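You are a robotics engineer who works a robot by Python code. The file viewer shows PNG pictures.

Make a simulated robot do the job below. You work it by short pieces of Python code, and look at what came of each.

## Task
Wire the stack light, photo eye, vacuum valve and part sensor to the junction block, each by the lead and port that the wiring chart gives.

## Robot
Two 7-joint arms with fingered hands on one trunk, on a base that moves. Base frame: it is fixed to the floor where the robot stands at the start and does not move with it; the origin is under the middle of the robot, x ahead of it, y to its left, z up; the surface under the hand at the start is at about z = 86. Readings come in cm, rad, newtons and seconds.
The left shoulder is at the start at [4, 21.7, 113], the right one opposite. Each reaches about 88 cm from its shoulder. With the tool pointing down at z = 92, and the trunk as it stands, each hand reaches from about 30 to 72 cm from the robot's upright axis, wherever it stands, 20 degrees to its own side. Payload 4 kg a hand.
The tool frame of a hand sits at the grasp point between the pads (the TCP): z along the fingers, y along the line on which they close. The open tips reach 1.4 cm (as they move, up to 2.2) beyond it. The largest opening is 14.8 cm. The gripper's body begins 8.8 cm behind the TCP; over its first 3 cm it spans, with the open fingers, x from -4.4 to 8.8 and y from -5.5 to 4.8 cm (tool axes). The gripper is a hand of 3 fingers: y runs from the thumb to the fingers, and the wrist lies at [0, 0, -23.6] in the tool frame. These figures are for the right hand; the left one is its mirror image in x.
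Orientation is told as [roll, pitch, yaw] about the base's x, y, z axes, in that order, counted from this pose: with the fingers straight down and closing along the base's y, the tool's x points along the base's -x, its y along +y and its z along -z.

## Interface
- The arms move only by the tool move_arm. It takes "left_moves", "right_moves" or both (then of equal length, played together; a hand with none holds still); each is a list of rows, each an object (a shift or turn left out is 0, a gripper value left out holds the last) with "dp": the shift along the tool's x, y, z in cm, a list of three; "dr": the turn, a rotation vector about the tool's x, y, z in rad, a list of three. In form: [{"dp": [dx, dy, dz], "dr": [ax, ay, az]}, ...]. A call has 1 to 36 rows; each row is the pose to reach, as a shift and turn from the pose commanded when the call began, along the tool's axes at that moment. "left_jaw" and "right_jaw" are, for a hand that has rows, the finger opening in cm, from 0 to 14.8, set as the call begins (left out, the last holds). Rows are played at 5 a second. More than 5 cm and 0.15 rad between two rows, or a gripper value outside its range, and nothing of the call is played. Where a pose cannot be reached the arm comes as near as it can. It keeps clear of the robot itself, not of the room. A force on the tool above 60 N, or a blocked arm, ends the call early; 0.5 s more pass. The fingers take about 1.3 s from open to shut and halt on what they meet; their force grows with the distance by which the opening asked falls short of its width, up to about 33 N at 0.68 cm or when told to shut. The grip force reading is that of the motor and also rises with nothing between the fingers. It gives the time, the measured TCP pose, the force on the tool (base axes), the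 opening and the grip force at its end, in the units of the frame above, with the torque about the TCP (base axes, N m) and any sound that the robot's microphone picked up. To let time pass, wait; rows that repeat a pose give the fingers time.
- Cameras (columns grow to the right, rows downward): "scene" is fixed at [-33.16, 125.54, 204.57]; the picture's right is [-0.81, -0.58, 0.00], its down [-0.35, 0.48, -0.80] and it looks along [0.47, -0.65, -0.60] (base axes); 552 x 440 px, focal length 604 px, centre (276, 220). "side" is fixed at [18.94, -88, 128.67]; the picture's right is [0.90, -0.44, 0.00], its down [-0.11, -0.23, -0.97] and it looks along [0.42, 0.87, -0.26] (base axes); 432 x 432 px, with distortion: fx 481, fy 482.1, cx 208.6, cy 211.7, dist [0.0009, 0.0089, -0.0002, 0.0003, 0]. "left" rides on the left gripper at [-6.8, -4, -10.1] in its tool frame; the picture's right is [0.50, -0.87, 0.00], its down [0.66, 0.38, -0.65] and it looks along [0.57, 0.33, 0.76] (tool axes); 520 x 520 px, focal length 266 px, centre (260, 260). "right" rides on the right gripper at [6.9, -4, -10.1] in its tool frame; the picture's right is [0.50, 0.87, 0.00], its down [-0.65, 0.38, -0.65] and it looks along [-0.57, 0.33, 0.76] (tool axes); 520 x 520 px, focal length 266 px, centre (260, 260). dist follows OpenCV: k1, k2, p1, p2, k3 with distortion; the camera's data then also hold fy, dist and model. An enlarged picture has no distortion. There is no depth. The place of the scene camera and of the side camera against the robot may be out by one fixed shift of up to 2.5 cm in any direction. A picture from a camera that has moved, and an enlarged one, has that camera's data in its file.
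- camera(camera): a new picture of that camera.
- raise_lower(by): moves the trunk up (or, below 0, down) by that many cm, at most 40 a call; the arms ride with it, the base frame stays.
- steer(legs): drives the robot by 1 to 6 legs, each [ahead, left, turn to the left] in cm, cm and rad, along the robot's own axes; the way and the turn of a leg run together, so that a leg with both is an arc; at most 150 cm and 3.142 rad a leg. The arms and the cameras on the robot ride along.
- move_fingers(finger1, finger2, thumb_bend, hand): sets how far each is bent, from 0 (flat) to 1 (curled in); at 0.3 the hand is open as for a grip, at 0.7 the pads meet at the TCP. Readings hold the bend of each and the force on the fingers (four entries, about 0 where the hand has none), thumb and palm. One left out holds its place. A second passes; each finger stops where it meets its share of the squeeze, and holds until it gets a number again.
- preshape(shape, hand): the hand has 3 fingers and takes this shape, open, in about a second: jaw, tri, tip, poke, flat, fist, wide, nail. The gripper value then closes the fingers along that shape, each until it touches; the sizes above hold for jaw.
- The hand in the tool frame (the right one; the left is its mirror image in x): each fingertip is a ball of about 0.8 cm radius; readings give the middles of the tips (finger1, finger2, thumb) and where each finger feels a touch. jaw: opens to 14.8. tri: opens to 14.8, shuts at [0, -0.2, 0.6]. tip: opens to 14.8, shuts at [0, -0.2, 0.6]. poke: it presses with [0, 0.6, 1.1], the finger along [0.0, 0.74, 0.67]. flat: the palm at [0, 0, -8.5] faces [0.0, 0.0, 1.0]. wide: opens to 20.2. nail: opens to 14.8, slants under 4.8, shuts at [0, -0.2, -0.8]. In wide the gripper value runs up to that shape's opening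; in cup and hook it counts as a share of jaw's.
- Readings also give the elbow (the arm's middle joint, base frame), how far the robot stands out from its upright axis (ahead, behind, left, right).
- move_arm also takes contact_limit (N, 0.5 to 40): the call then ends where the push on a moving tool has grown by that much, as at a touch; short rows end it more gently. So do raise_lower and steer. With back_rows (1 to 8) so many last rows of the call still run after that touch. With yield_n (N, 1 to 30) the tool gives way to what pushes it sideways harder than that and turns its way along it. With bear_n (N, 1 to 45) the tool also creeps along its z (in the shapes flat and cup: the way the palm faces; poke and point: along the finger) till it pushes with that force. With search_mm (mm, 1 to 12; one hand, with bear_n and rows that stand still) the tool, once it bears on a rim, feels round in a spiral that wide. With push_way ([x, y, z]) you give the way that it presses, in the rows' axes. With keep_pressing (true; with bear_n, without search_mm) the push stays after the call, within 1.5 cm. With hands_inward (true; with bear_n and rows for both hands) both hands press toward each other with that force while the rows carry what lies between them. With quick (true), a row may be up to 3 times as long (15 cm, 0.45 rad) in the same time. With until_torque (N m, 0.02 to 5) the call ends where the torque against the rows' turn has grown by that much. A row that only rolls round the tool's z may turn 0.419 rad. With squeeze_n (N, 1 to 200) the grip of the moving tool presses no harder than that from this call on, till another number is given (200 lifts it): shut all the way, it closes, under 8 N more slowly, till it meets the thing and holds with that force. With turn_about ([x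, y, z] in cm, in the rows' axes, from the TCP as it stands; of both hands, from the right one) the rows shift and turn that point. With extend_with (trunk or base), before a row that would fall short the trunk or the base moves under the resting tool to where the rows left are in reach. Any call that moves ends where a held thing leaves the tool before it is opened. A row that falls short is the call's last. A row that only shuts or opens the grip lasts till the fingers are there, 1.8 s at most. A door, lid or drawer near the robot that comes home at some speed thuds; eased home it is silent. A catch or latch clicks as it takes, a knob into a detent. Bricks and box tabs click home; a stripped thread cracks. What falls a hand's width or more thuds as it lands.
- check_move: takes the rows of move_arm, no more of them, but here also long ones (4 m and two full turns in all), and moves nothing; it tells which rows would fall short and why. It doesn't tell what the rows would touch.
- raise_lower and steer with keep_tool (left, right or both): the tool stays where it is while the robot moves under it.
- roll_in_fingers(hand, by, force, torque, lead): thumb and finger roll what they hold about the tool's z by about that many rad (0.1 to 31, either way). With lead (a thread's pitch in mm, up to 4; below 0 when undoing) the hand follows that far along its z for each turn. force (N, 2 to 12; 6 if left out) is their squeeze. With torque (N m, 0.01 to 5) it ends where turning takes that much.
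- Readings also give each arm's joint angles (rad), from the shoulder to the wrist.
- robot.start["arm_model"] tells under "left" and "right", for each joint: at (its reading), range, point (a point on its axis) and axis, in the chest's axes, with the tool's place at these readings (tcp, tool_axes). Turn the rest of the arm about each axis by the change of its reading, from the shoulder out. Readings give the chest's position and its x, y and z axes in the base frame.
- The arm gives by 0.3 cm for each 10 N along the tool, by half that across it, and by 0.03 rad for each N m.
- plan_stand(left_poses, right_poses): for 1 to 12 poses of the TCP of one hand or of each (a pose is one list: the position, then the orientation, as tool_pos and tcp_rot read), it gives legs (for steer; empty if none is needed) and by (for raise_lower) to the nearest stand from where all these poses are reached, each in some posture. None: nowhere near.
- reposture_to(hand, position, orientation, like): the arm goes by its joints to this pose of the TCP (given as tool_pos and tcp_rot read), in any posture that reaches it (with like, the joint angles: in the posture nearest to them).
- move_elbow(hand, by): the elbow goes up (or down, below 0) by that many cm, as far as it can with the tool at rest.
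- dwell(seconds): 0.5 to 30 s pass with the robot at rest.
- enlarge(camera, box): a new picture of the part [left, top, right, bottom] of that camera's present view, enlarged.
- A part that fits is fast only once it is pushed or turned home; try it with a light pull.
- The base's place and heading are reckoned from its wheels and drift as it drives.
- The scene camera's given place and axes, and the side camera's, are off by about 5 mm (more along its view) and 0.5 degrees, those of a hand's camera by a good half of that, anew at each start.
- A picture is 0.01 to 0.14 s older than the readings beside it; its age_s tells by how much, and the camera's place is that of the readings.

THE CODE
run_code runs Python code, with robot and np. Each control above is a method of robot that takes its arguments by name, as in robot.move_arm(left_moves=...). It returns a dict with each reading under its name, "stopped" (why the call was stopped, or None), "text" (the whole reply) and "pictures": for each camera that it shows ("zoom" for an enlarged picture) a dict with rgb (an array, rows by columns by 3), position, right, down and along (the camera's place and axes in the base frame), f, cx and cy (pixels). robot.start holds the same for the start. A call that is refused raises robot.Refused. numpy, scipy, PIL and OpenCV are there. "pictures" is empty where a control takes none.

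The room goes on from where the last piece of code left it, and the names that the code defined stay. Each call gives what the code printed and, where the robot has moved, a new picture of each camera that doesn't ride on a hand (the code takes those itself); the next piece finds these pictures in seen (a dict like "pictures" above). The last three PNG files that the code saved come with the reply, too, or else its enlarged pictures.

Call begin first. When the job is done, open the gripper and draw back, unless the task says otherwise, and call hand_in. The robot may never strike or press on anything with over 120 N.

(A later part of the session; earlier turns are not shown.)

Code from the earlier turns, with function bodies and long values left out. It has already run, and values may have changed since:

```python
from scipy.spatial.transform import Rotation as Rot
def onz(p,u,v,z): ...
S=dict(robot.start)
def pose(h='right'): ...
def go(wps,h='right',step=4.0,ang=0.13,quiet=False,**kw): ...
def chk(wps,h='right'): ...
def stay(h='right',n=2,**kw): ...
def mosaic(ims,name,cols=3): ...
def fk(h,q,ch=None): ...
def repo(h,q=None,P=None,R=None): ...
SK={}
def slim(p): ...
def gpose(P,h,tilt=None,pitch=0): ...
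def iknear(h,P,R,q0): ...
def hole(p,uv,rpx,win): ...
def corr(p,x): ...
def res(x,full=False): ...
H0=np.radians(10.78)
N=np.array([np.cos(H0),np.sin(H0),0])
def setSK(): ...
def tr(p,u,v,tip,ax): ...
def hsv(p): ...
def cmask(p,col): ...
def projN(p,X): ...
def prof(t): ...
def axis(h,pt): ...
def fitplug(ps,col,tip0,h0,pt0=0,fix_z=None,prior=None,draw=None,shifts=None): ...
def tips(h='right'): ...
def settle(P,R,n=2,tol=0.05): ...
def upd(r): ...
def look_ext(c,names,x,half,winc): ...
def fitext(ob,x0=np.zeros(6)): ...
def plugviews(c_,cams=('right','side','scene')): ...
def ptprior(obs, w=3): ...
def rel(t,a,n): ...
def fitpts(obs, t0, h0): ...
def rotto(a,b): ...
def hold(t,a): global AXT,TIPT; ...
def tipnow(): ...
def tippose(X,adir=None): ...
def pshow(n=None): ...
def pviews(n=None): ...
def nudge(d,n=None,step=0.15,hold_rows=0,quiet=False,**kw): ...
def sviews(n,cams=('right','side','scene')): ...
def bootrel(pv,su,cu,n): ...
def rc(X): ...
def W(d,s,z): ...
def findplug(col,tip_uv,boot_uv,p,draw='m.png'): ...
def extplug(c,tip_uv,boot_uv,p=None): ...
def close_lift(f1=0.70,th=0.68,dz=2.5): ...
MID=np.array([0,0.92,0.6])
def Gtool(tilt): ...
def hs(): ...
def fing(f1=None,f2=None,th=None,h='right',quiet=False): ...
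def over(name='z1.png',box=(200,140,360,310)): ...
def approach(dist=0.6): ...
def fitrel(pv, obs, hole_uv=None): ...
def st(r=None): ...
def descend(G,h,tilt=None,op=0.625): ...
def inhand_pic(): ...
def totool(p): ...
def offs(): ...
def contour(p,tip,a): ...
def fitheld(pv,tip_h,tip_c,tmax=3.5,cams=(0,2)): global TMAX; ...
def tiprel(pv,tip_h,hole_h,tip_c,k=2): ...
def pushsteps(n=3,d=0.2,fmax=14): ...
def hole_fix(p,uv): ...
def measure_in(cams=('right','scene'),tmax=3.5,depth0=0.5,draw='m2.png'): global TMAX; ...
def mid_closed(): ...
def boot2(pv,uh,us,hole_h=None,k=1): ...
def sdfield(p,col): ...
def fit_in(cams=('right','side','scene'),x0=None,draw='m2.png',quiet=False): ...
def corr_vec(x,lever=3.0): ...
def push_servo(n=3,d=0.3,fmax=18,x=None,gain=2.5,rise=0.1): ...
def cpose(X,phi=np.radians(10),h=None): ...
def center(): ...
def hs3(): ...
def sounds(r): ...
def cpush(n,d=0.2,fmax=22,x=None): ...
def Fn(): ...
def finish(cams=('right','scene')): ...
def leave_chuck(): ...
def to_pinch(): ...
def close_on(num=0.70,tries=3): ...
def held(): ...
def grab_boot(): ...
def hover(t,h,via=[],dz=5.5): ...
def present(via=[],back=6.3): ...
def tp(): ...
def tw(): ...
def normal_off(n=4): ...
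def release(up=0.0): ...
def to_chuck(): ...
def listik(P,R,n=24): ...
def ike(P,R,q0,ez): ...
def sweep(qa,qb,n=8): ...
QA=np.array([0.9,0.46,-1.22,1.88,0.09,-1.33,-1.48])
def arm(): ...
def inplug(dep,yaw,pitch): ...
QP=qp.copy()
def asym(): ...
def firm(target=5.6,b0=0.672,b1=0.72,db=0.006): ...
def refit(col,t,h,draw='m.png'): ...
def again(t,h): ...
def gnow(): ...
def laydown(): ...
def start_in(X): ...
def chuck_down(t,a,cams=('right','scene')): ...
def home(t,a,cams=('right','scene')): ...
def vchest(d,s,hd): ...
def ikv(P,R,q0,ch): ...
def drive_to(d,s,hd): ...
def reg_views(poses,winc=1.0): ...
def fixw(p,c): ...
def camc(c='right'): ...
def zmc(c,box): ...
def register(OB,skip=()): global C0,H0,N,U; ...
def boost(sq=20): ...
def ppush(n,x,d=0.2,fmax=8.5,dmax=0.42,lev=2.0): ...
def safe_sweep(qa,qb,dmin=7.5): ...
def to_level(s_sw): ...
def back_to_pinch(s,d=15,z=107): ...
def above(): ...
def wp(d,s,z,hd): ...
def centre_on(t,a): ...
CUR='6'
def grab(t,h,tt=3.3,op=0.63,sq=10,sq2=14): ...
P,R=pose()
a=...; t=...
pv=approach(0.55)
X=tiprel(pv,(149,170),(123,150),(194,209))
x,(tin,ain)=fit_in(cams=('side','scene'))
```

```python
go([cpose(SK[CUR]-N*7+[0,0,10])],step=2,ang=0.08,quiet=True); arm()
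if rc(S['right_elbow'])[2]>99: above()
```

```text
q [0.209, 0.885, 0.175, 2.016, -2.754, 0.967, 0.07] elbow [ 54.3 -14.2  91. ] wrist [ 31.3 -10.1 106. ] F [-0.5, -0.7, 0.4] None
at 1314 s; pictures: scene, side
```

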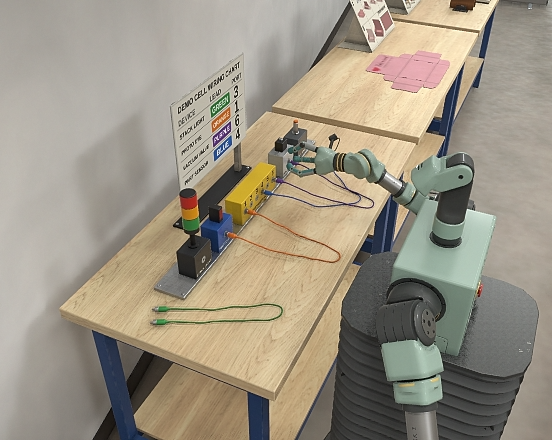

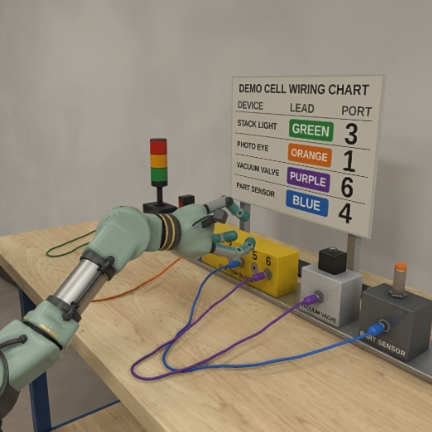

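```python
go([cpose(W(11,-10,108))],step=2,quiet=True); arm()
qc,e=ike(*cpose(W(11,-10,108)),np.array([1.2,1.3,-1.5,2.1,0.2,-1.0,-1.0]),110); print(np.round(qc,2),e)
sweep(np.array(S['right_joint angles']),qc,6)
q2,e=ike(*cpose(SK[CUR]-N*2.5),qc,103); print(np.round(q2,2),e)
```

```text
q [0.19, 1.012, 0.291, 2.155, -2.707, 1.133, 0.12] elbow [ 55.4 -16.9  95.2] wrist [ 35.1 -10.1 112.3] F [0.4, 0.2, 0.2] None
[ 2.56  1.6  -2.57  2.15  0.49 -0.68 -1.68] 0.03685146458784729
0.00 tcp [ 12. -10. 108.] cam [ 21. -17. 114.] wrist [ 35. -10. 112.] elbow [ 56. -17.  95.]
0.17 tcp [ 11.   7. 113.] cam [ 16.  -3. 119.] wrist [ 31.  -5. 115.] elbow [ 51. -18. 101.]
0.33 tcp [ 15.  16. 116.] cam [ 17.   5. 123.] wrist [ 30.  -2. 118.] elbow [ 49. -19. 107.]
0.50 tcp [ 16.  17. 120.] cam [ 18.   5. 125.] wrist [ 30.  -2. 118.] elbow [ 50. -20. 112.]
0.67 tcp [ 14.  10. 122.] cam [ 18.  -1. 125.] wrist [ 31.  -5. 118.] elbow [ 54. -21. 115.]
0.83 tcp [ 11.  -1. 118.] cam [ 19. -10. 122.] wrist [ 33.  -8. 116.] elbow [ 57. -22. 115.]
1.00 tcp [ 12. -10. 108.] cam [ 21. -17. 114.] wrist [ 35. -10. 112.] elbow [ 60. -22. 112.]
[ 0.72  1.23 -1.04  1.73 -0.25 -0.53 -1.26] 7.616674427407936e-14
at 1315 s; pictures: scene, side
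```

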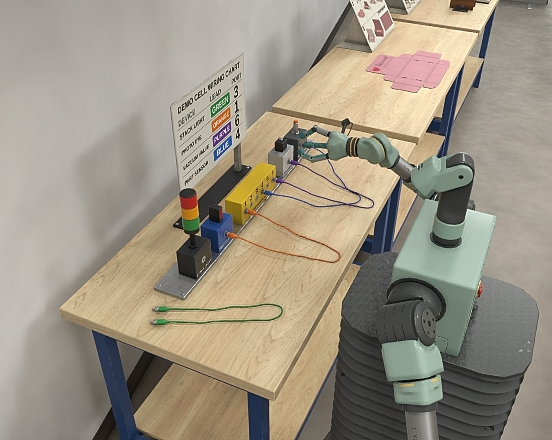

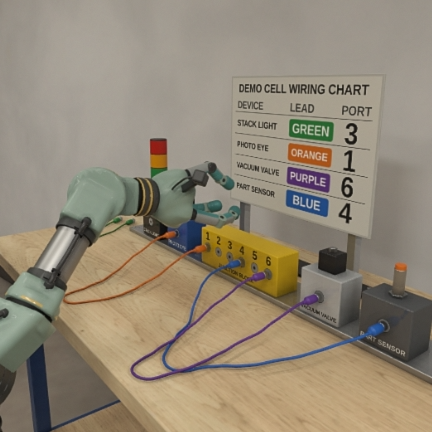

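```python
qc,e=ike(*cpose(W(10,-9,107)),q2,104); print(np.round(qc,2),e); assert e<0.05
sweep(np.array(S['right_joint angles']),qc,6); safe_sweep(np.array(S['right_joint angles']),qc)
repo('right',qc); arm()
above()
```

```text
[ 0.15  1.31  0.01  2.14  0.72 -0.84 -2.02] 5.694073580793123e-12
0.00 tcp [ 12. -10. 108.] cam [ 21. -17. 114.] wrist [ 35. -10. 112.] elbow [ 56. -17.  95.]
0.17 tcp [ 13.  -0. 111.] cam [ 20. -10. 116.] wrist [ 35. -10. 112.] elbow [ 56. -18.  97.]
0.33 tcp [ 16.   5. 116.] cam [ 21.  -7. 120.] wrist [ 34.  -9. 112.] elbow [ 57. -19.  98.]
0.50 tcp [ 17.   4. 121.] cam [ 22.  -8. 122.] wrist [ 34.  -9. 112.] elbow [ 57. -19.  99.]
0.67 tcp [ 14.  -1. 122.] cam [ 22. -12. 121.] wrist [ 34.  -9. 112.] elbow [ 57. -20. 101.]
0.83 tcp [ 11.  -6. 117.] cam [ 21. -15. 118.] wrist [ 34.  -9. 112.] elbow [ 58. -21. 102.]
1.00 tcp [ 11.  -9. 107.] cam [ 20. -16. 113.] wrist [ 34.  -9. 111.] elbow [ 58. -21. 104.]
sweep d 10..17 s -10..5 z 107..123 to [ 0.15  1.31  0.01  2.14  0.72 -0.84 -2.02]
right pos [58.9, -13.96, 107.08] rot [-1.399, -0.002, 1.755] F [0.5, -0.6, -0.7] w 3.64 g 0.0 stop None t 1320.2
  q [0.136, 1.475, -0.117, 2.154, 0.513, -0.738, -1.737] elbow [14.03, -35.49, 109.54]
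q [0.136, 1.475, -0.117, 2.154, 0.513, -0.738, -1.737] elbow [ 58.5 -21.9 109.5] wrist [ 34.3  -9.1 111.3] F [0.5, -0.6, -0.7] None
every row is in reach
right fingertips at the last pose, as now bent (base frame): [[67.4, -15.8, 90.2], [66.6, -11.5, 90.2], [67.7, -13.5, 94.0]]
q [0.349, 1.244, -0.34, 1.943, 0.476, -0.648, -1.983] elbow [ 55.  -19.9 102. ] wrist [ 29.4 -10.2 105. ] F [-0.2, -0.6, -0.2] None
q [0.339, 1.11, -0.351, 1.822, 0.384, -0.559, -2.075] elbow [ 53.5 -17.8  97.6] wrist [ 27.3 -10.2 100. ] F [0.1, 0.1, -0.3] None
at 1325 s; pictures: scene, side, m.png
```

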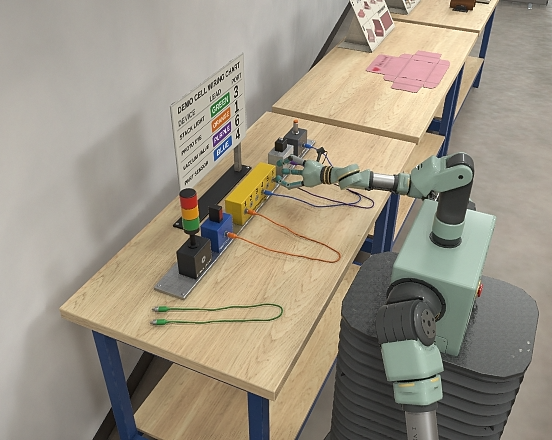

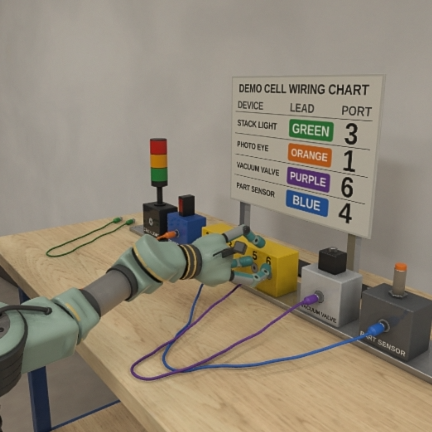

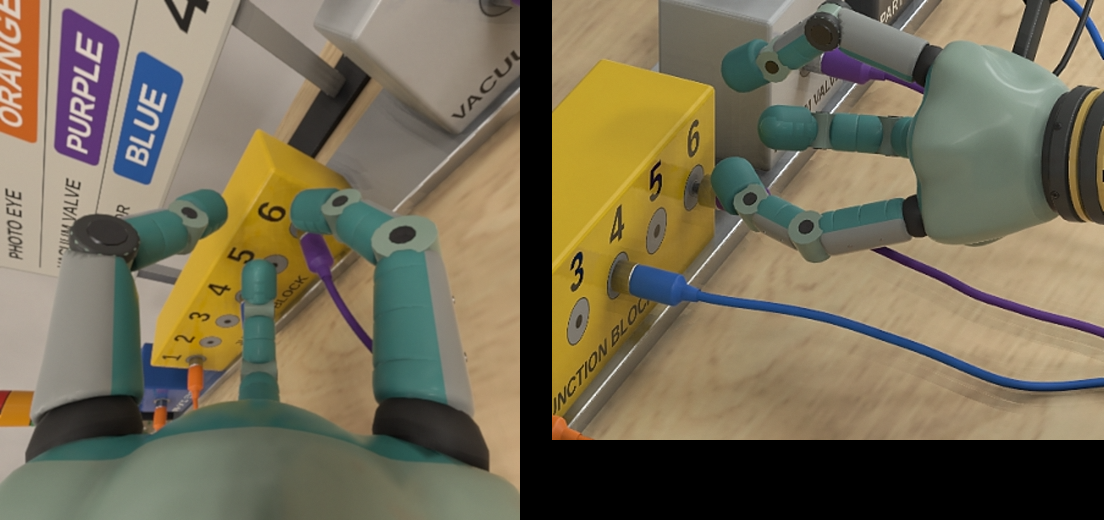

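```python
x,(t,a)=chuck_down(tin,ain)
if x[0]>0.28 and np.linalg.norm(t-a*3.3-center())<0.45:
    ok=home(t,a); print(ok)
    if ok: leave_chuck()
```

```text
q [0.311, 1.059, -0.351, 1.768, 0.312, -0.503, -2.087] elbow [ 53.8 -17.   96. ] wrist [ 26.8 -10.2  97.1] F [-0.3, 0.3, 0.8] None
q [0.272, 1.042, -0.33, 1.763, 0.272, -0.482, -2.084] elbow [ 54.1 -16.4  95. ] wrist [ 27.3 -10.2  95.9] F [-0.4, 0.0, 0.9] None
tips [[2.27, 1.3, 0.67], [-2.23, 1.37, 0.61], [0.03, -2.59, 0.64]] ff [0.0, 0.0, 0.0, 0.1, 0.0, 0.0] w 3.64 F nuz -0.4 0.1 0.9 T [-0.02, 0.0, -0.04]
IN depth 0.35 yaw -0.2 pitch -1.0  (cam shift -0.03 -0.03, inliers 62/86)
centre off [ 0.14  0.07 -0.08]
tips [[1.07, 0.6, 0.55], [-1.13, 0.55, 0.5], [0.01, -1.1, 0.53]] ff [16.8, 17.2, 0.1, 0.0, 16.4, 0.1] w 1.07 F nuz 0.5 -0.3 0.2 T [0.0, -0.04, 0.0]
IN depth 0.35 yaw -0.8 pitch 1.3  (cam shift -0.01 -0.04, inliers 41/86)
tips [[1.07, 0.6, 0.55], [-1.22, 0.66, 0.52], [0.01, -1.1, 0.53]] ff [18.3, 19.3, 0.1, 0.0, 17.7, 0.1] w 1.07 F nuz -1.6 -0.3 1.1 T [-0.01, -0.04, 0.01]
   []
IN depth 0.34 yaw -1.0 pitch 2.2  (cam shift -0.02 -0.03, inliers 40/86)
tips [[1.08, 0.72, 0.45], [-1.22, 0.66, 0.52], [-0.07, -0.92, 0.38]] ff [22.7, 24.8, 0.0, 0.0, 21.0, 0.0] w 1.09 F nuz -5.0 -0.2 0.6 T [0.01, -0.02, 0.0]
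   []
IN depth 0.35 yaw -1.0 pitch 1.6  (cam shift -0.02 0.04, inliers 40/86)
tips [[1.08, 0.72, 0.45], [-1.14, 0.73, 0.47], [-0.07, -0.92, 0.38]] ff [24.1, 25.9, 0.0, 0.1, 21.5, 0.1] w 1.15 F nuz -8.0 -0.3 -0.4 T [0.0, 0.01, 0.0]
   []
IN depth 0.35 yaw -0.6 pitch 0.7  (cam shift -0.06 -0.11, inliers 40/86)
tips [[1.08, 0.72, 0.45], [-1.17, 0.69, 0.51], [-0.07, -0.92, 0.38]] ff [24.5, 26.8, 0.0, 0.0, 21.2, 0.1] w 1.14 F nuz -10.4 0.3 0.0 T [0.0, 0.04, 0.01]
   []
IN depth 0.42 yaw -0.2 pitch 1.5  (cam shift -0.02 0.06, inliers 38/86)
tips [[1.04, 0.66, 0.52], [-1.17, 0.69, 0.51], [-0.07, -0.92, 0.38]] ff [25.2, 27.0, 0.0, 0.0, 20.9, 0.0] w 1.14 F nuz -12.6 -0.2 -0.3 T [-0.02, 0.04, -0.01]
   []
IN depth 0.48 yaw -0.1 pitch 1.2  (cam shift 0.03 0.01, inliers 38/86)
tips [[1.04, 0.66, 0.52], [-1.17, 0.69, 0.51], [-0.07, -0.92, 0.38]] ff [25.8, 27.6, 0.1, 0.1, 20.2, 0.0] w 1.14 F nuz -9.8 0.2 -1.0 T [0.0, 0.0, -0.04]
   ['heard: snap']
IN depth 0.85 yaw -0.4 pitch 0.3  (cam shift 0.01 -0.16, inliers 39/86)
tips [[1.04, 0.66, 0.52], [-1.17, 0.69, 0.51], [-0.07, -0.92, 0.38]] ff [26.6, 28.0, 0.1, 0.0, 20.1, 0.1] w 1.14 F nuz -12.5 0.7 -0.5 T [-0.02, 0.08, -0.01]
[]
tips [[0.9, 0.75, 0.45], [-1.17, 0.69, 0.51], [-0.03, -0.98, 0.52]] ff [22.7, 25.0, 0.0, 0.0, 17.3, 0.0] w 1.07 F nuz 3.7 0.2 0.1 T [-0.01, -0.03, 0.01]
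IN depth 0.69 yaw -1.0 pitch -0.2  (cam shift -0.13 -0.06, inliers 30/86)
tips [[2.18, 1.34, 0.56], [-2.37, 1.26, 0.62], [-0.06, -2.55, 0.61]] ff [0.1, 0.0, 0.0, 0.0, 0.0, 0.1] w 3.43 F nuz 0.4 0.9 -0.3 T [-0.01, 0.01, 0.01]
[]
IN depth 0.90 yaw -0.2 pitch -0.8  (cam shift -0.03 -0.00, inliers 62/86)
True
right pos [63.56, -14.43, 100.05] rot [-1.397, 0.0, 1.756] F [0.2, 0.1, -0.5] w 3.43 g 0.1 stop None t 1347.4
at 1347 s; pictures: scene, side, m2.png
```

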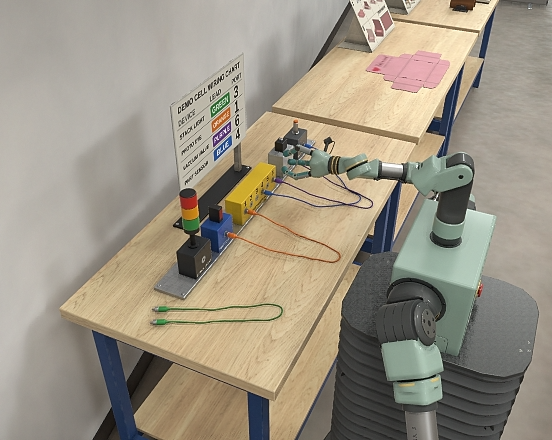

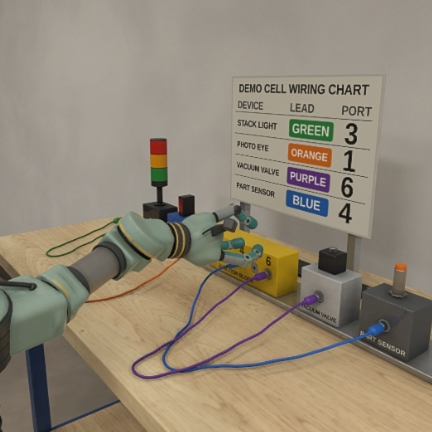

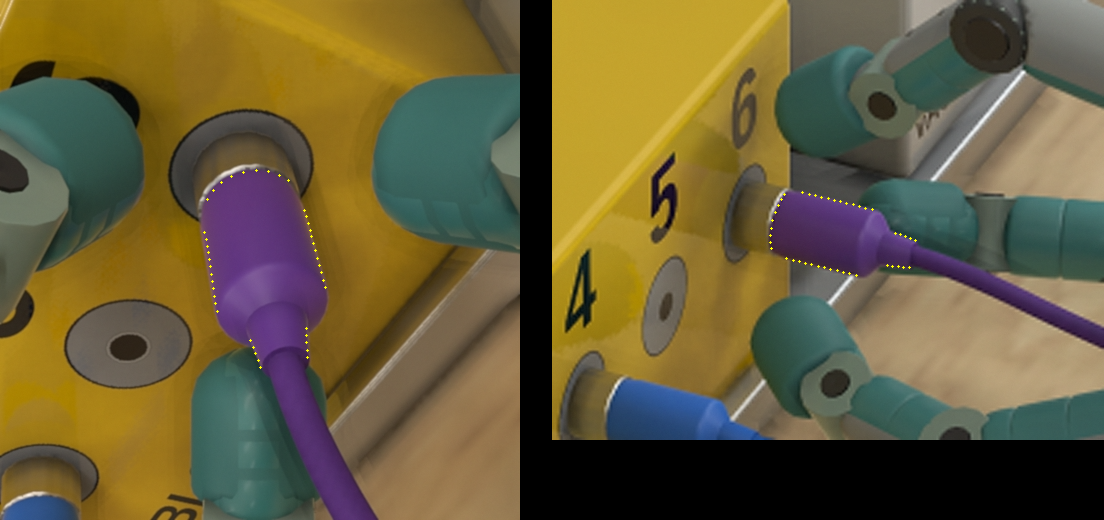

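```python
go([cpose(W(11,0,108))],step=3,quiet=True); arm()
q,e=iknear('right',*gpose(W(16,2,108),H0),QP); print(np.round(q,2),e); sweep(np.array(S['right_joint angles']),q,6)
safe_sweep(np.array(S['right_joint angles']),q); repo('right',q); to_pinch()
COL='green'
zG=zmc('scene',[140,285,200,345]); mosaic([zG['rgb']],'m.png',1)
```

```text
q [0.539, 1.187, -0.33, 2.372, 0.737, -1.288, -1.775] elbow [ 52.3 -19.1 101.9] wrist [ 35.2   0.  112.4] F [0.3, -0.5, -0.4] None
[ 2.09  1.07 -1.67  1.89 -2.13  1.87  0.22] 0.0018872906262087927
0.00 tcp [ 12.   0. 108.] cam [ 21.  -7. 114.] wrist [ 35.   0. 112.] elbow [ 52. -19. 102.]
0.17 tcp [ 11.   7. 120.] cam [ 18.  -3. 120.] wrist [ 32.   1. 114.] elbow [ 49. -19. 104.]
0.33 tcp [ 14.  17. 126.] cam [ 17.   4. 124.] wrist [ 30.   2. 117.] elbow [ 47. -18. 106.]
0.50 tcp [ 19.  24. 123.] cam [ 16.  12. 125.] wrist [ 28.   3. 119.] elbow [ 45. -18. 110.]
0.67 tcp [ 19.  24. 115.] cam [ 15.  14. 121.] wrist [ 26.   3. 123.] elbow [ 44. -17. 114.]
0.83 tcp [ 17.  16. 108.] cam [ 13.   7. 117.] wrist [ 25.   3. 126.] elbow [ 44. -17. 118.]
1.00 tcp [ 15.   2. 109.] cam [ 16.  -5. 120.] wrist [ 25.   2. 130.] elbow [ 45. -16. 122.]
sweep d 10..20 s 0..25 z 108..126 to [ 2.09  1.07 -1.67  1.89 -2.13  1.87  0.22]
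right pos [52.09, -4.22, 108.91] rot [-0.415, -0.001, 1.751] F [0.6, 0.0, 0.0] w 3.43 g 0.2 stop None t 1354.7
  q [2.08, 1.079, -1.655, 1.901, -2.135, 1.887, 0.222] elbow [26.68, -27.34, 122.47]
bend [0.47, 0.47, 1.0] tips [[4.3, 2.48, 0.6], [-4.31, 2.57, 0.7]] ff [0.0, 0.0] 0.0 touch None F [0.25, 0.12, -0.05] z [107.34 107.23]
at 1358 s; pictures: scene, side, m.png
```

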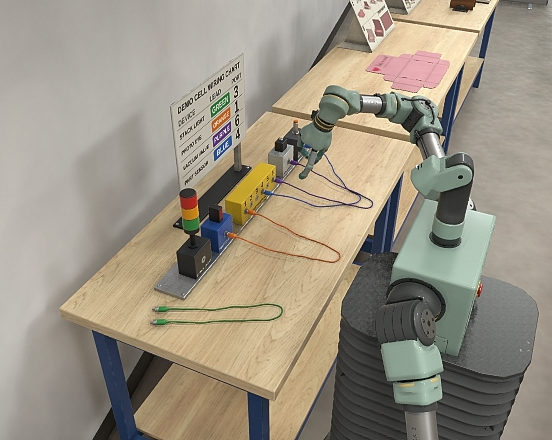

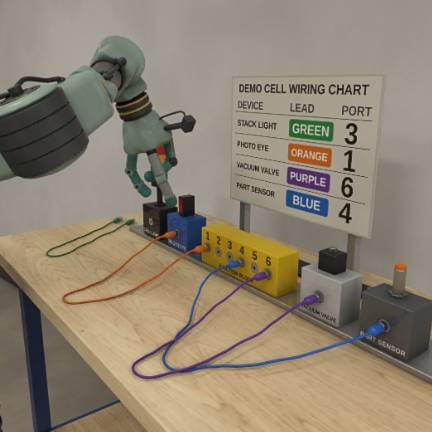

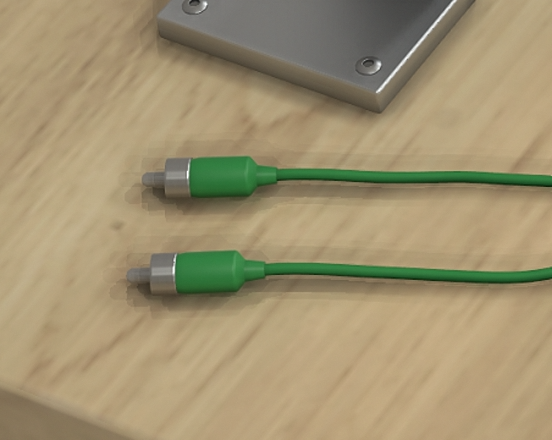

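```python
g1=extplug('scene',(142,179),(276,175),zG); g2=extplug('scene',(127,275),(265,269),zG)
for t,h in (g1,g2): print(rc(t),np.degrees(h-H0))
print('rail corner',rc(onz(zG,380,92,87)),rc(onz(zG,160,20,87)))
for sb in (44,47,50):
    ch=vchest(65.8,sb,H0); print('base s',sb)
    for n in ('3','stack'): print(n,ikv(*gpose(SK[n]-N*2,H0),QP,ch),ikv(*cpose(SK[n]-N*2),QA,ch))
    for t,h in (g1,g2):
        G=t-axis(h,0)*3.3; q,e=ikv(*gpose(G,h),QP,ch); p_,r_,pts=fk('right',q,ch); print(q,e,'cam',np.round(rc(p_+r_@[6.9,-4,-10.1])),'wrist',np.round(rc(pts[5])),'elbow',np.round(rc(pts[3])))
```

```text
[-5.32 55.16 86.7 ] 27.438828965549124
[-3.05 59.4  86.7 ] 28.46204309158142
rail corner [ 0.37 47.8  87.  ] [-9.35 48.02 87.  ]
base s 44
3 (array([ 1.65,  0.93, -1.68,  1.3 , -2.06,  1.37,  0.01]), np.float64(0.0)) (array([ 0.74,  1.18, -1.05,  1.81, -0.13, -0.66, -1.34]), np.float64(0.0))
stack (array([ 1.76,  0.31, -1.87,  1.42, -2.14,  1.4 ,  0.77]), np.float64(0.0)) (array([ 0.79,  0.39, -1.12,  1.92,  0.08, -1.59, -1.46]), np.float64(0.0))
[ 1.55 -0.17 -1.72  0.65 -1.97  1.27  0.03] 0.01 cam [-6. 48. 98.] wrist [  6.  49. 109.] elbow [ 27.  31. 112.]
[ 1.55 -0.24 -1.72  0.65 -1.99  1.28  0.09] 0.01 cam [-4. 52. 98.] wrist [  8.  53. 109.] elbow [ 27.  34. 112.]
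base s 47
3 (array([ 1.64,  0.95, -1.66,  1.22, -2.03,  1.36, -0.09]), np.float64(0.0)) (array([ 0.73,  1.21, -1.03,  1.74, -0.2 , -0.55, -1.31]), np.float64(0.0))
stack (array([ 1.76,  0.39, -1.86,  1.45, -2.15,  1.4 ,  0.74]), np.float64(0.0)) (array([ 0.78,  0.47, -1.1 ,  1.95,  0.09, -1.54, -1.46]), np.float64(0.0))
[ 1.56 -0.07 -1.74  0.79 -1.98  1.25  0.08] 0.0 cam [-6. 48. 98.] wrist [  6.  50. 109.] elbow [ 26.  31. 112.]
[ 1.57 -0.13 -1.74  0.82 -2.    1.26  0.16] 0.0 cam [-4. 52. 99.] wrist [  8.  54. 109.] elbow [ 26.  33. 112.]
base s 50
3 (array([ 1.63,  0.96, -1.64,  1.14, -1.99,  1.36, -0.19]), np.float64(0.0)) (array([ 0.71,  1.24, -1.02,  1.67, -0.29, -0.44, -1.26]), np.float64(0.0))
stack (array([ 1.75,  0.46, -1.85,  1.48, -2.15,  1.39,  0.69]), np.float64(0.0)) (array([ 0.78,  0.55, -1.09,  1.98,  0.1 , -1.49, -1.46]), np.float64(0.0))
[ 1.57  0.02 -1.74  0.9  -1.98  1.24  0.11] 0.0 cam [-6. 48. 98.] wrist [  6.  50. 109.] elbow [ 26.  31. 112.]
[ 1.58 -0.04 -1.76  0.94 -2.01  1.25  0.19] 0.0 cam [-4. 52. 98.] wrist [  8.  54. 109.] elbow [ 26.  33. 113.]
at 1358 s; pictures: none, as the robot has not moved
```

```python
go([gpose(W(21,2,107),H0)],step=3,quiet=True)
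drive_to(65.9,48,H0)
FREE=['stack','2','3','5']
OB=reg_views([(14,-3,100,0,35),(14,4,100,-15,35),(14,20,101,0,35),(13,30,97,0,35),(13,36,97,-20,35)])
```

```text
[0.14777586839194745, 12.098488482549364, -0.0008574685140024796]
clock: 1361.0
left_tool_pos: [-30.78, 87.15, 38.68]
left_tcp_rot: [0.172, -0.032, 1.256]
left_force: [0.1, -0.4, 0.0]
left_ft_torque: [-0.02, -0.02, 0.0]
left_grip_width: 14.78
left_grasp_force: 0.0
l
[-5.99, 32.15, 0.185] [65.79 48.29  0.  ] None
at 1373 s; pictures: scene, side, m.png
```

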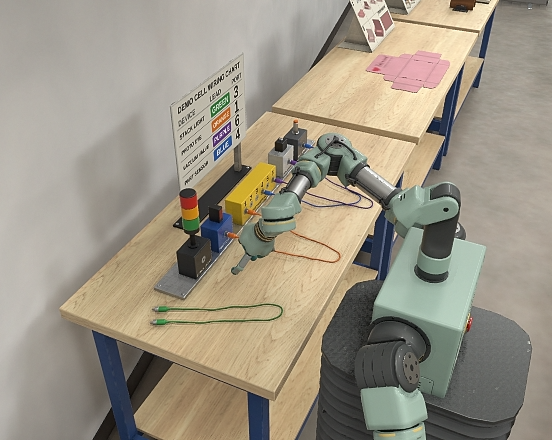

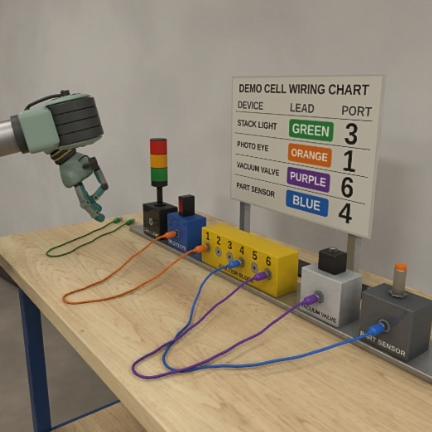

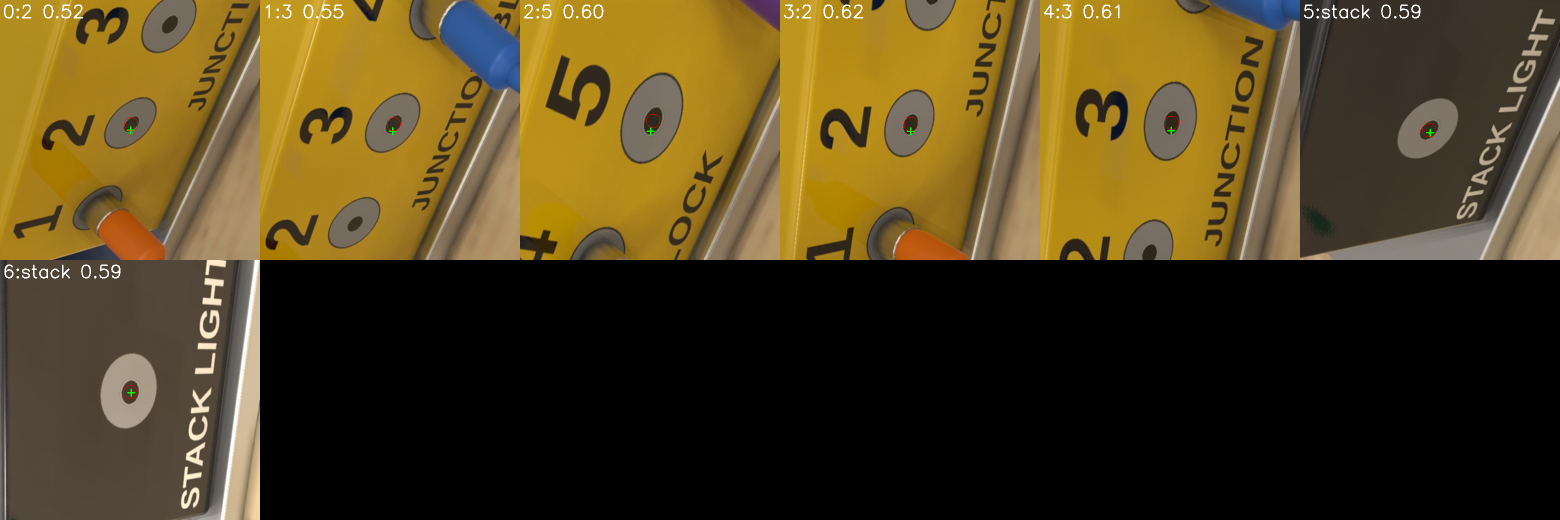

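```python
register(OB); CUR='3'
zG=zmc('scene',[140,285,200,345]); t,h=extplug('scene',(142,179),(276,175),zG); print(rc(t),np.degrees(h-H0))
fing(0.52,0.52,quiet=True)
r=chk([wp(14,52,98,20),gpose(t-axis(h,0)*3.8+[0,0,5.5],h),gpose(t-axis(h,0)*3.3,h)]); assert 'fall short' not in r['text']
t,h=hover(t,h,via=[wp(14,52,98,20)])
```

```text
drift n,u,deg,z 0.07608272692057567 -0.16725478001581728 0.12867424083621426 0.004470274064502819 res [-0.01  0.04 -0.02  0.04 -0.06  0.06 -0.02  0.03 -0.04  0.04  0.08 -0.06  0.04 -0.16  0.01]
[-5.32 55.15 86.7 ] 27.43882896554919
every row is in reach
right fingertips at the last pose, as now bent (base frame): [[61.4, 46.2, 86.1], [56.9, 51.9, 86.1], [57.2, 47.5, 89.8]]
[1.606, 0.023, -1.578, 0.951, -2.136, 1.431, 0.068] [ 25.41  28.97 114.25] None
fit tip [62.67 51.77 86.7 ] head 38.3 pitch 0.0 med res 0.003 n [49]
score 0.010
[-5.36 55.17 86.7 ] 38.31258905341895
at 1378 s; pictures: scene, side, m2.png
```

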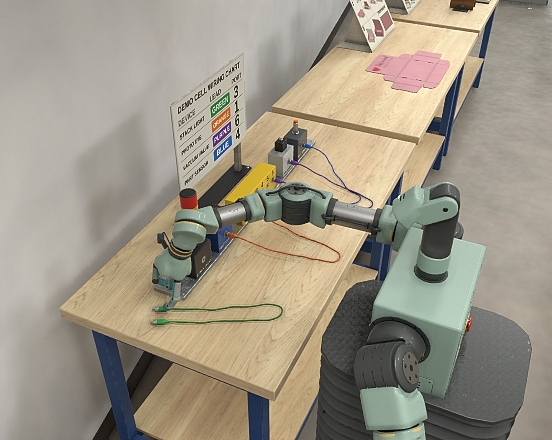

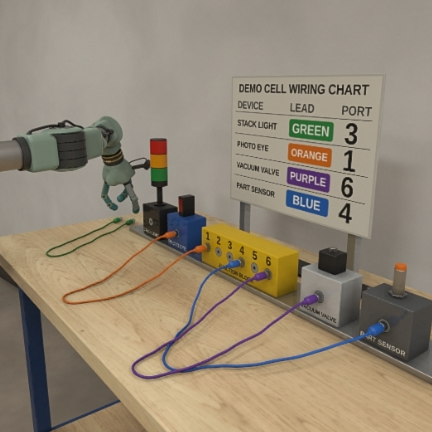

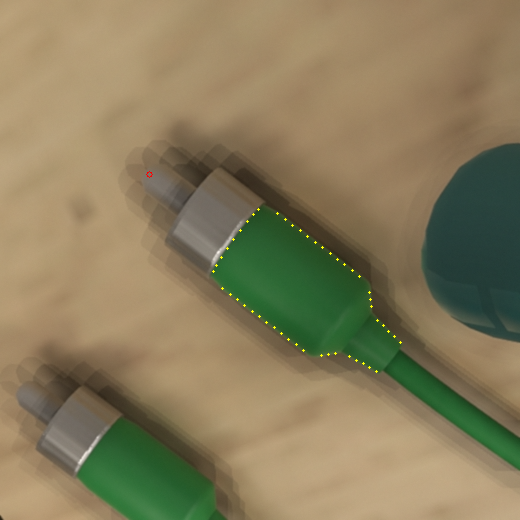

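```python
print(grab(t,h,sq2=13))
```

```text
touch world z [86.04, 86.05] tip z [87.03 87.01] ff [0.3, 1.4] x [1.31, -1.42] [1.72, -1.92] [0.64, 0.63, 1.0]
lat 0.16550190903397555 along -3.3740171571578914
touch world z [87.0, 86.92] tip z [87.12 87.09] ff [0.8, 0.8] x [0.69, -0.67] [1.46, -1.35] [0.66, 0.65, 1.0]
touch world z [86.57, 86.66] tip z [87.05 87.11] ff [1.4, 1.3] x [0.9, -0.86] [1.36, -1.38] [0.66, 0.66, 1.0]
touch world z [86.43, 86.49] tip z [86.93 86.83] ff [3.7, 2.9] x [0.79, -0.84] [1.3, -1.36] [0.66, 0.66, 1.0]
touch world z [87.84, 87.81] tip z [87.93 88.05] ff [1.6, 1.4] x [0.68, -0.66] [1.29, -1.36] [0.65, 0.65, 1.0]
touch below tip [0.15 0.1 ] ff [2.1, 2.1] [[1.29, 0.72, 0.83], [-1.41, 0.75, 0.88]]
touch below tip [0.13 0.18] ff [4.3, 4.2] [[1.29, 0.5, 0.77], [-1.27, 0.53, 0.8]]
asym 0.02 -0.03 -0.03
True
at 1396 s; pictures: scene, side, m.png
```

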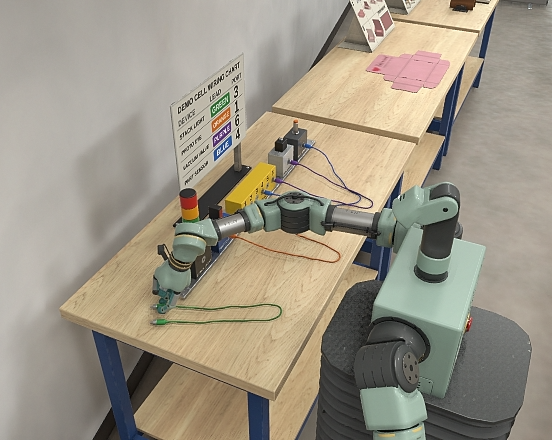

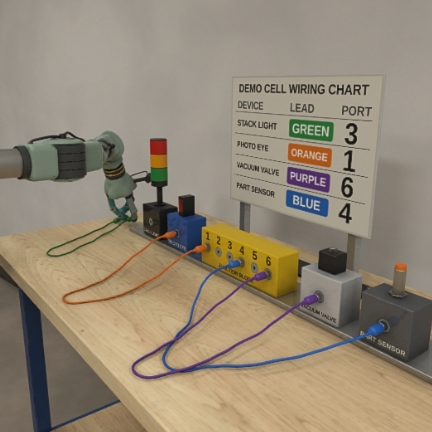

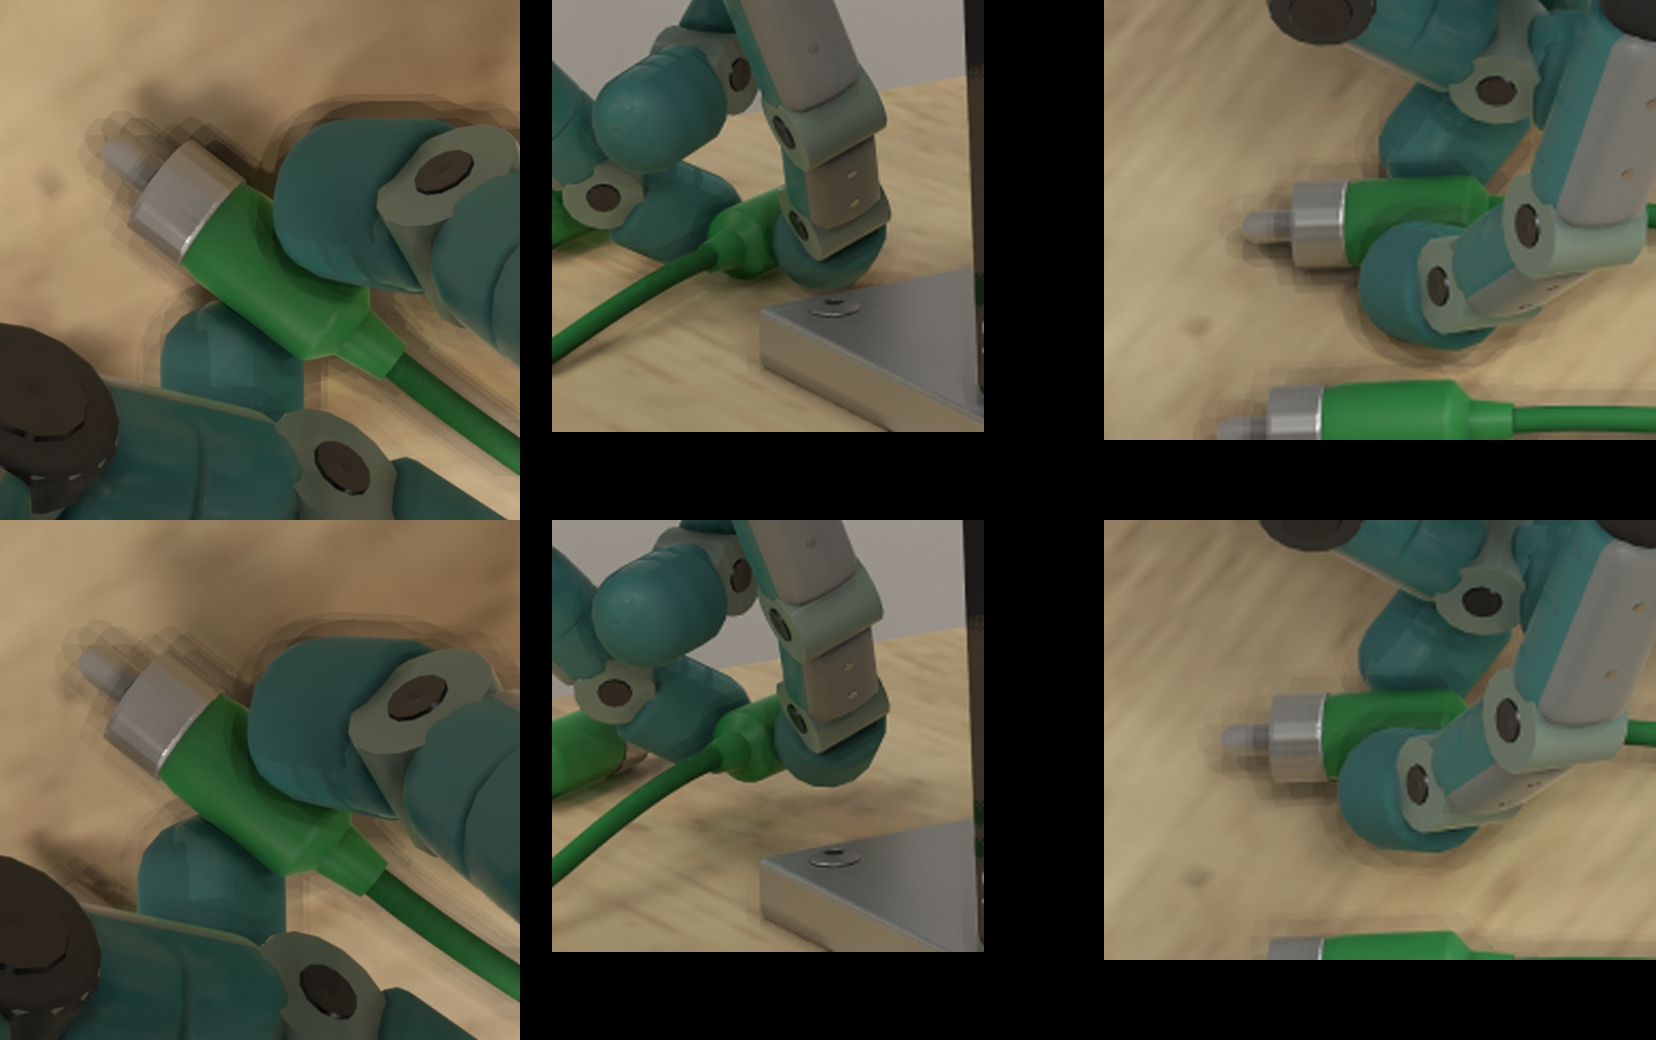

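```python
go([wp(2,52,90,22),wp(7,48.5,91.5,8),wp(9,40,92,-8),wp(9.5,31,93,-20)],step=1.0,ang=0.06,quiet=True); tw(); arm()
mosaic([zmc('scene',[150,230,350,400])['rgb']],'m.png',1)
```

```text
touch world z [92.98, 92.85] tip z [93.12 93.08] ff [4.2, 4.1] x [0.64, -0.69] [1.29, -1.27] [0.66, 0.66, 1.0]
q [1.728, 0.59, -1.703, 1.833, -2.447, 1.813, 1.035] elbow [ 30.1   9.  117.5] wrist [ 18.3  33.8 115.8] F [-0.7, -0.4, -0.1] None
at 1403 s; pictures: scene, side, m.png
```

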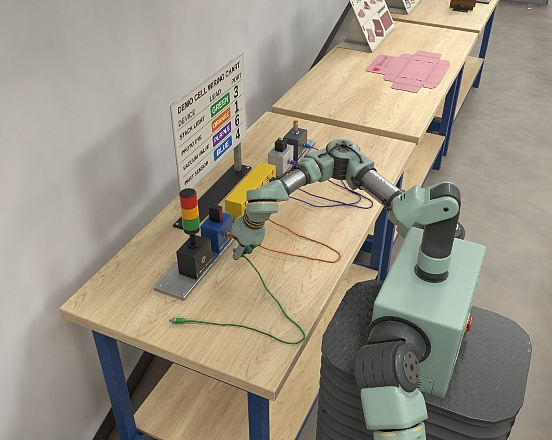

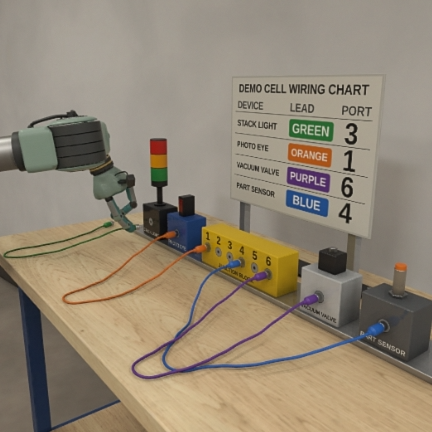

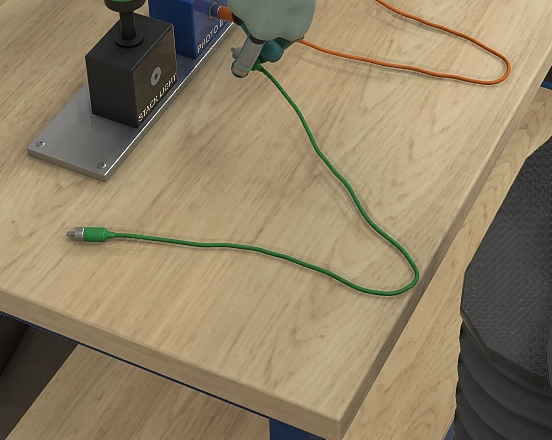

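```python
def rolled(PR,about,deg):
    Rr=Rot.from_rotvec(N*np.radians(deg)).as_matrix(); return about+Rr@(PR[0]-about),Rr@PR[1]
go([wp(11,21,94,-28),wp(12,10,94,-36),wp(11.5,-1,94.2,-38)],step=1.0,ang=0.06,quiet=True); tw()
assert held()
X0=SK[CUR]-N*6.5+[0,0,0.4]
PR=rolled(gpose(X0,H0),X0,-8); print('wrist side',rc(PR[0]-PR[1][:,2]*20)-rc(X0))
go([wp(9,1.5,93.5,-15),PR],step=1.0,ang=0.06,quiet=True); stay(n=1); hs(); print(asym())
P,R=pose(); pv=plugviews(P+R@MID+N*1.2); mosaic([v['rgb'] for v in pv],'m.png',3)
```

```text
touch world z [94.0, 93.89] tip z [94.15 94.12] ff [4.2, 4.1] x [0.66, -0.7] [1.29, -1.27] [0.66, 0.66, 1.0]
wrist side [ 7.54  2.67 19.01]
bend [0.66, 0.66, 1.0] tips [[1.19, 0.53, 0.78], [-1.27, 0.53, 0.8]] ff [4.3, 4.2] 0.0 touch [[0.72, 0.63, 0.93], [-0.7, 0.6, 0.97], None] F [0.32, 0.02, 0.04] z [92.02 91.66]
(np.float64(-0.08000000000000007), np.float64(0.0), np.float64(-0.020000000000000018))
at 1415 s; pictures: scene, side, m.png
```

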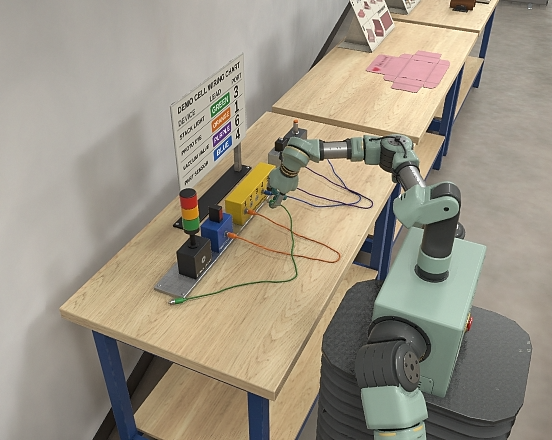

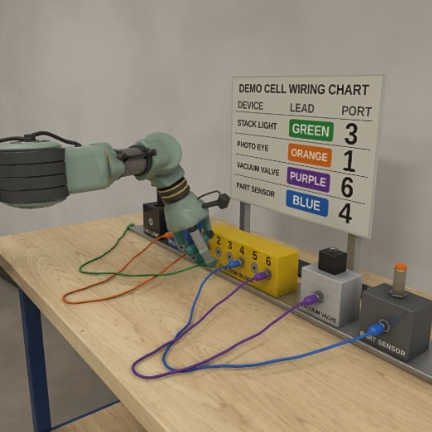

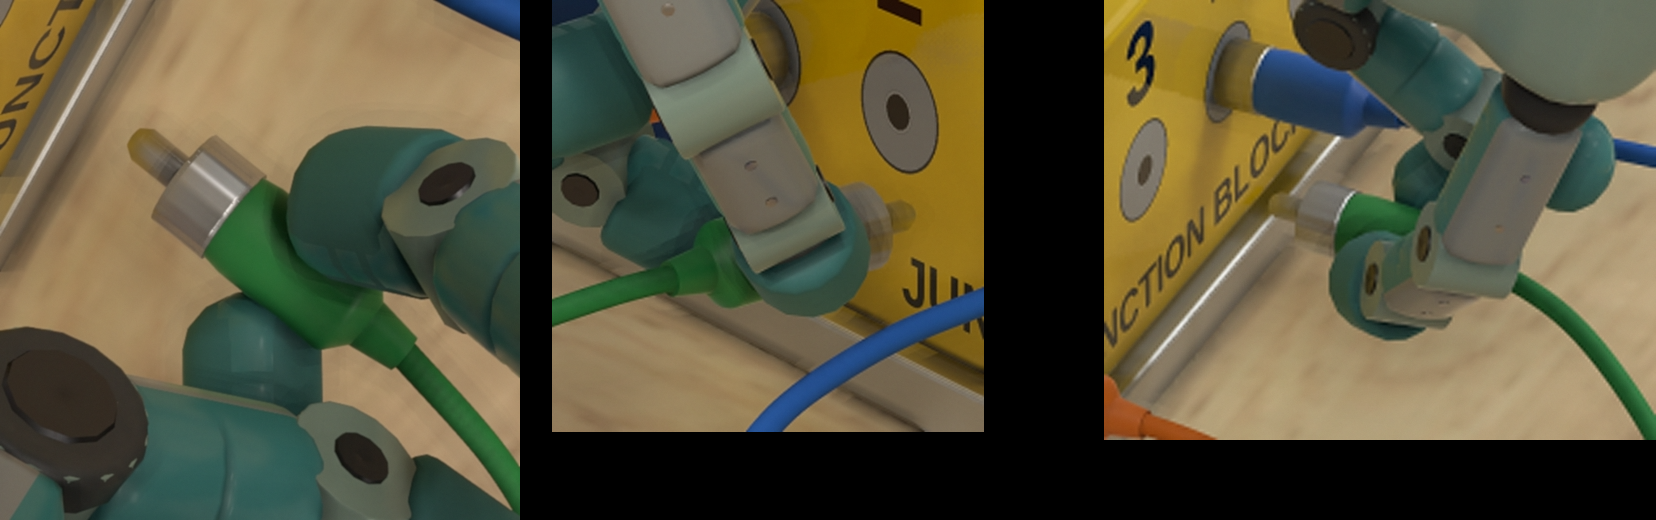

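```python
t,a=fitpts([(pv[0],0,132,135),(pv[0],4.95,405,355),(pv[1],0,364,212),(pv[1],4.95,121,280),(pv[2],0,166,205)],P+R@MID+N*3,H0)
rel(t,a,CUR); hold(t,a); pv=approach(0.55)
```

```text
res [-0.05 -0.06 -0.01 -0.08 -0.08  0.03 -0.07 -0.03  0.02 -0.02]
tip rel 3: ahead -2.87 left -0.05 up -0.02 | yaw err -1.0 pitch 0.4
in hand [ 0.13 -2.42  2.56] [ 0.02 -0.92  0.4 ]
tip rel 3: ahead -0.62 left -0.08 up -0.21 | yaw err 0.0 pitch -0.3
bend [0.66, 0.66, 1.0] tips [[1.19, 0.53, 0.78], [-1.27, 0.53, 0.8]] ff [4.2, 4.2] 0.0 touch [[0.61, 0.62, 0.93], [-0.68, 0.61, 1.0], None] F [0.01, -0.52, -0.2] z [91.88 91.52]
at 1418 s; pictures: scene, side, m.png
```

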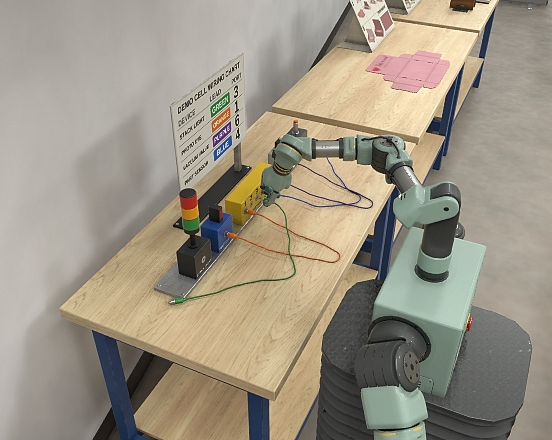

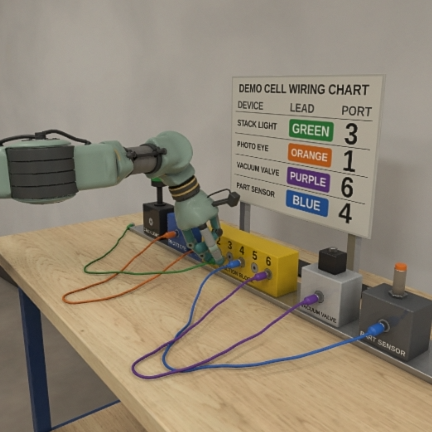

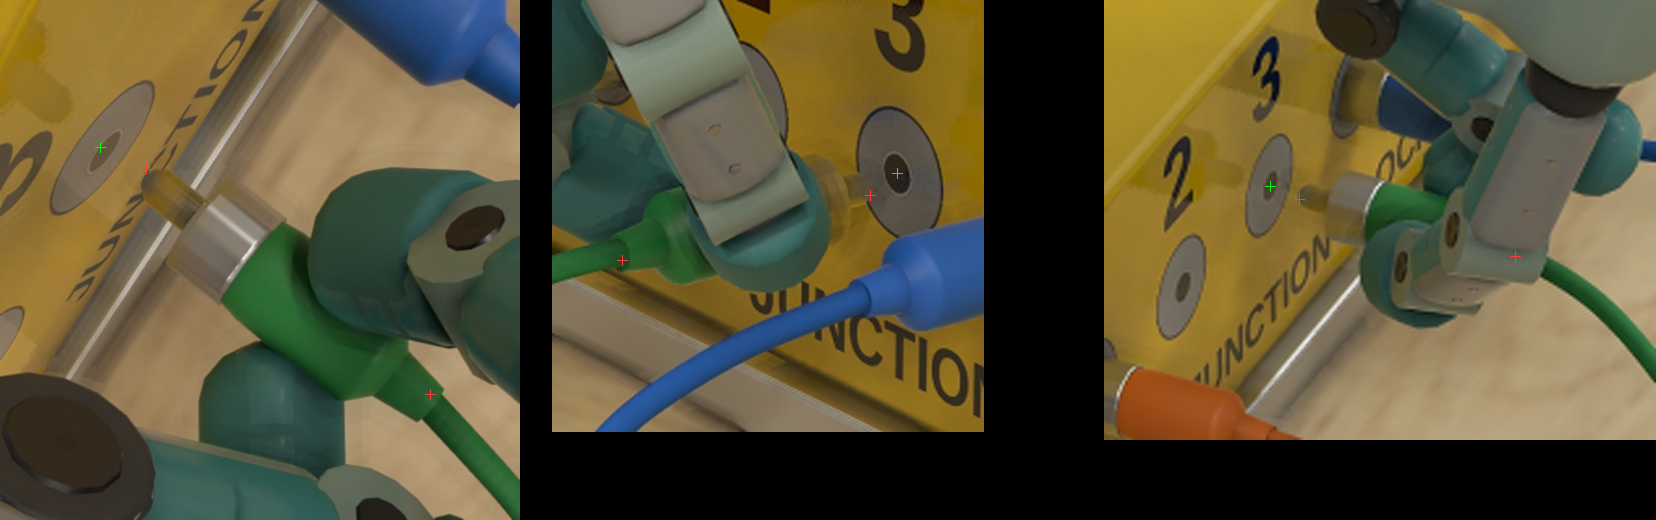

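```python
X=tiprel(pv,(146,176),(105,151),(194,194))
x,_=start_in(X)
```

```text
tip ahead -0.62 left -0.06 up -0.06 [0.02 0.02]
in hand [ 0.12 -2.49  2.42] [ 0.02 -0.92  0.4 ]
tip -0.07 0.04 0.11 | F n,u,z -0.2 1.1 -0.3 | fing [4.1, 4.3] [[1.19, 0.53, 0.78], [-1.27, 0.53, 0.8]] |  []
tip 0.12 -0.00 0.07 | F n,u,z -0.5 -0.1 -0.0 | fing [4.3, 4.4] [[1.19, 0.53, 0.78], [-1.27, 0.53, 0.8]] |  []
tip 0.45 0.09 0.33 | F n,u,z -2.2 0.2 -0.7 | fing [4.7, 4.7] [[1.18, 0.62, 0.75], [-1.34, 0.6, 0.82]] |  []
touch world z [92.02, 91.81] tip z [92.27 91.85] ff [4.7, 4.7] x [0.56, -0.64] [1.18, -1.34] [0.66, 0.66, 1.0]
IN depth 0.06 yaw -1.6 pitch -0.6  (cam shift 0.01 -0.08, inliers 66/135)
at 1420 s; pictures: scene, side, m.png, m2.png
```

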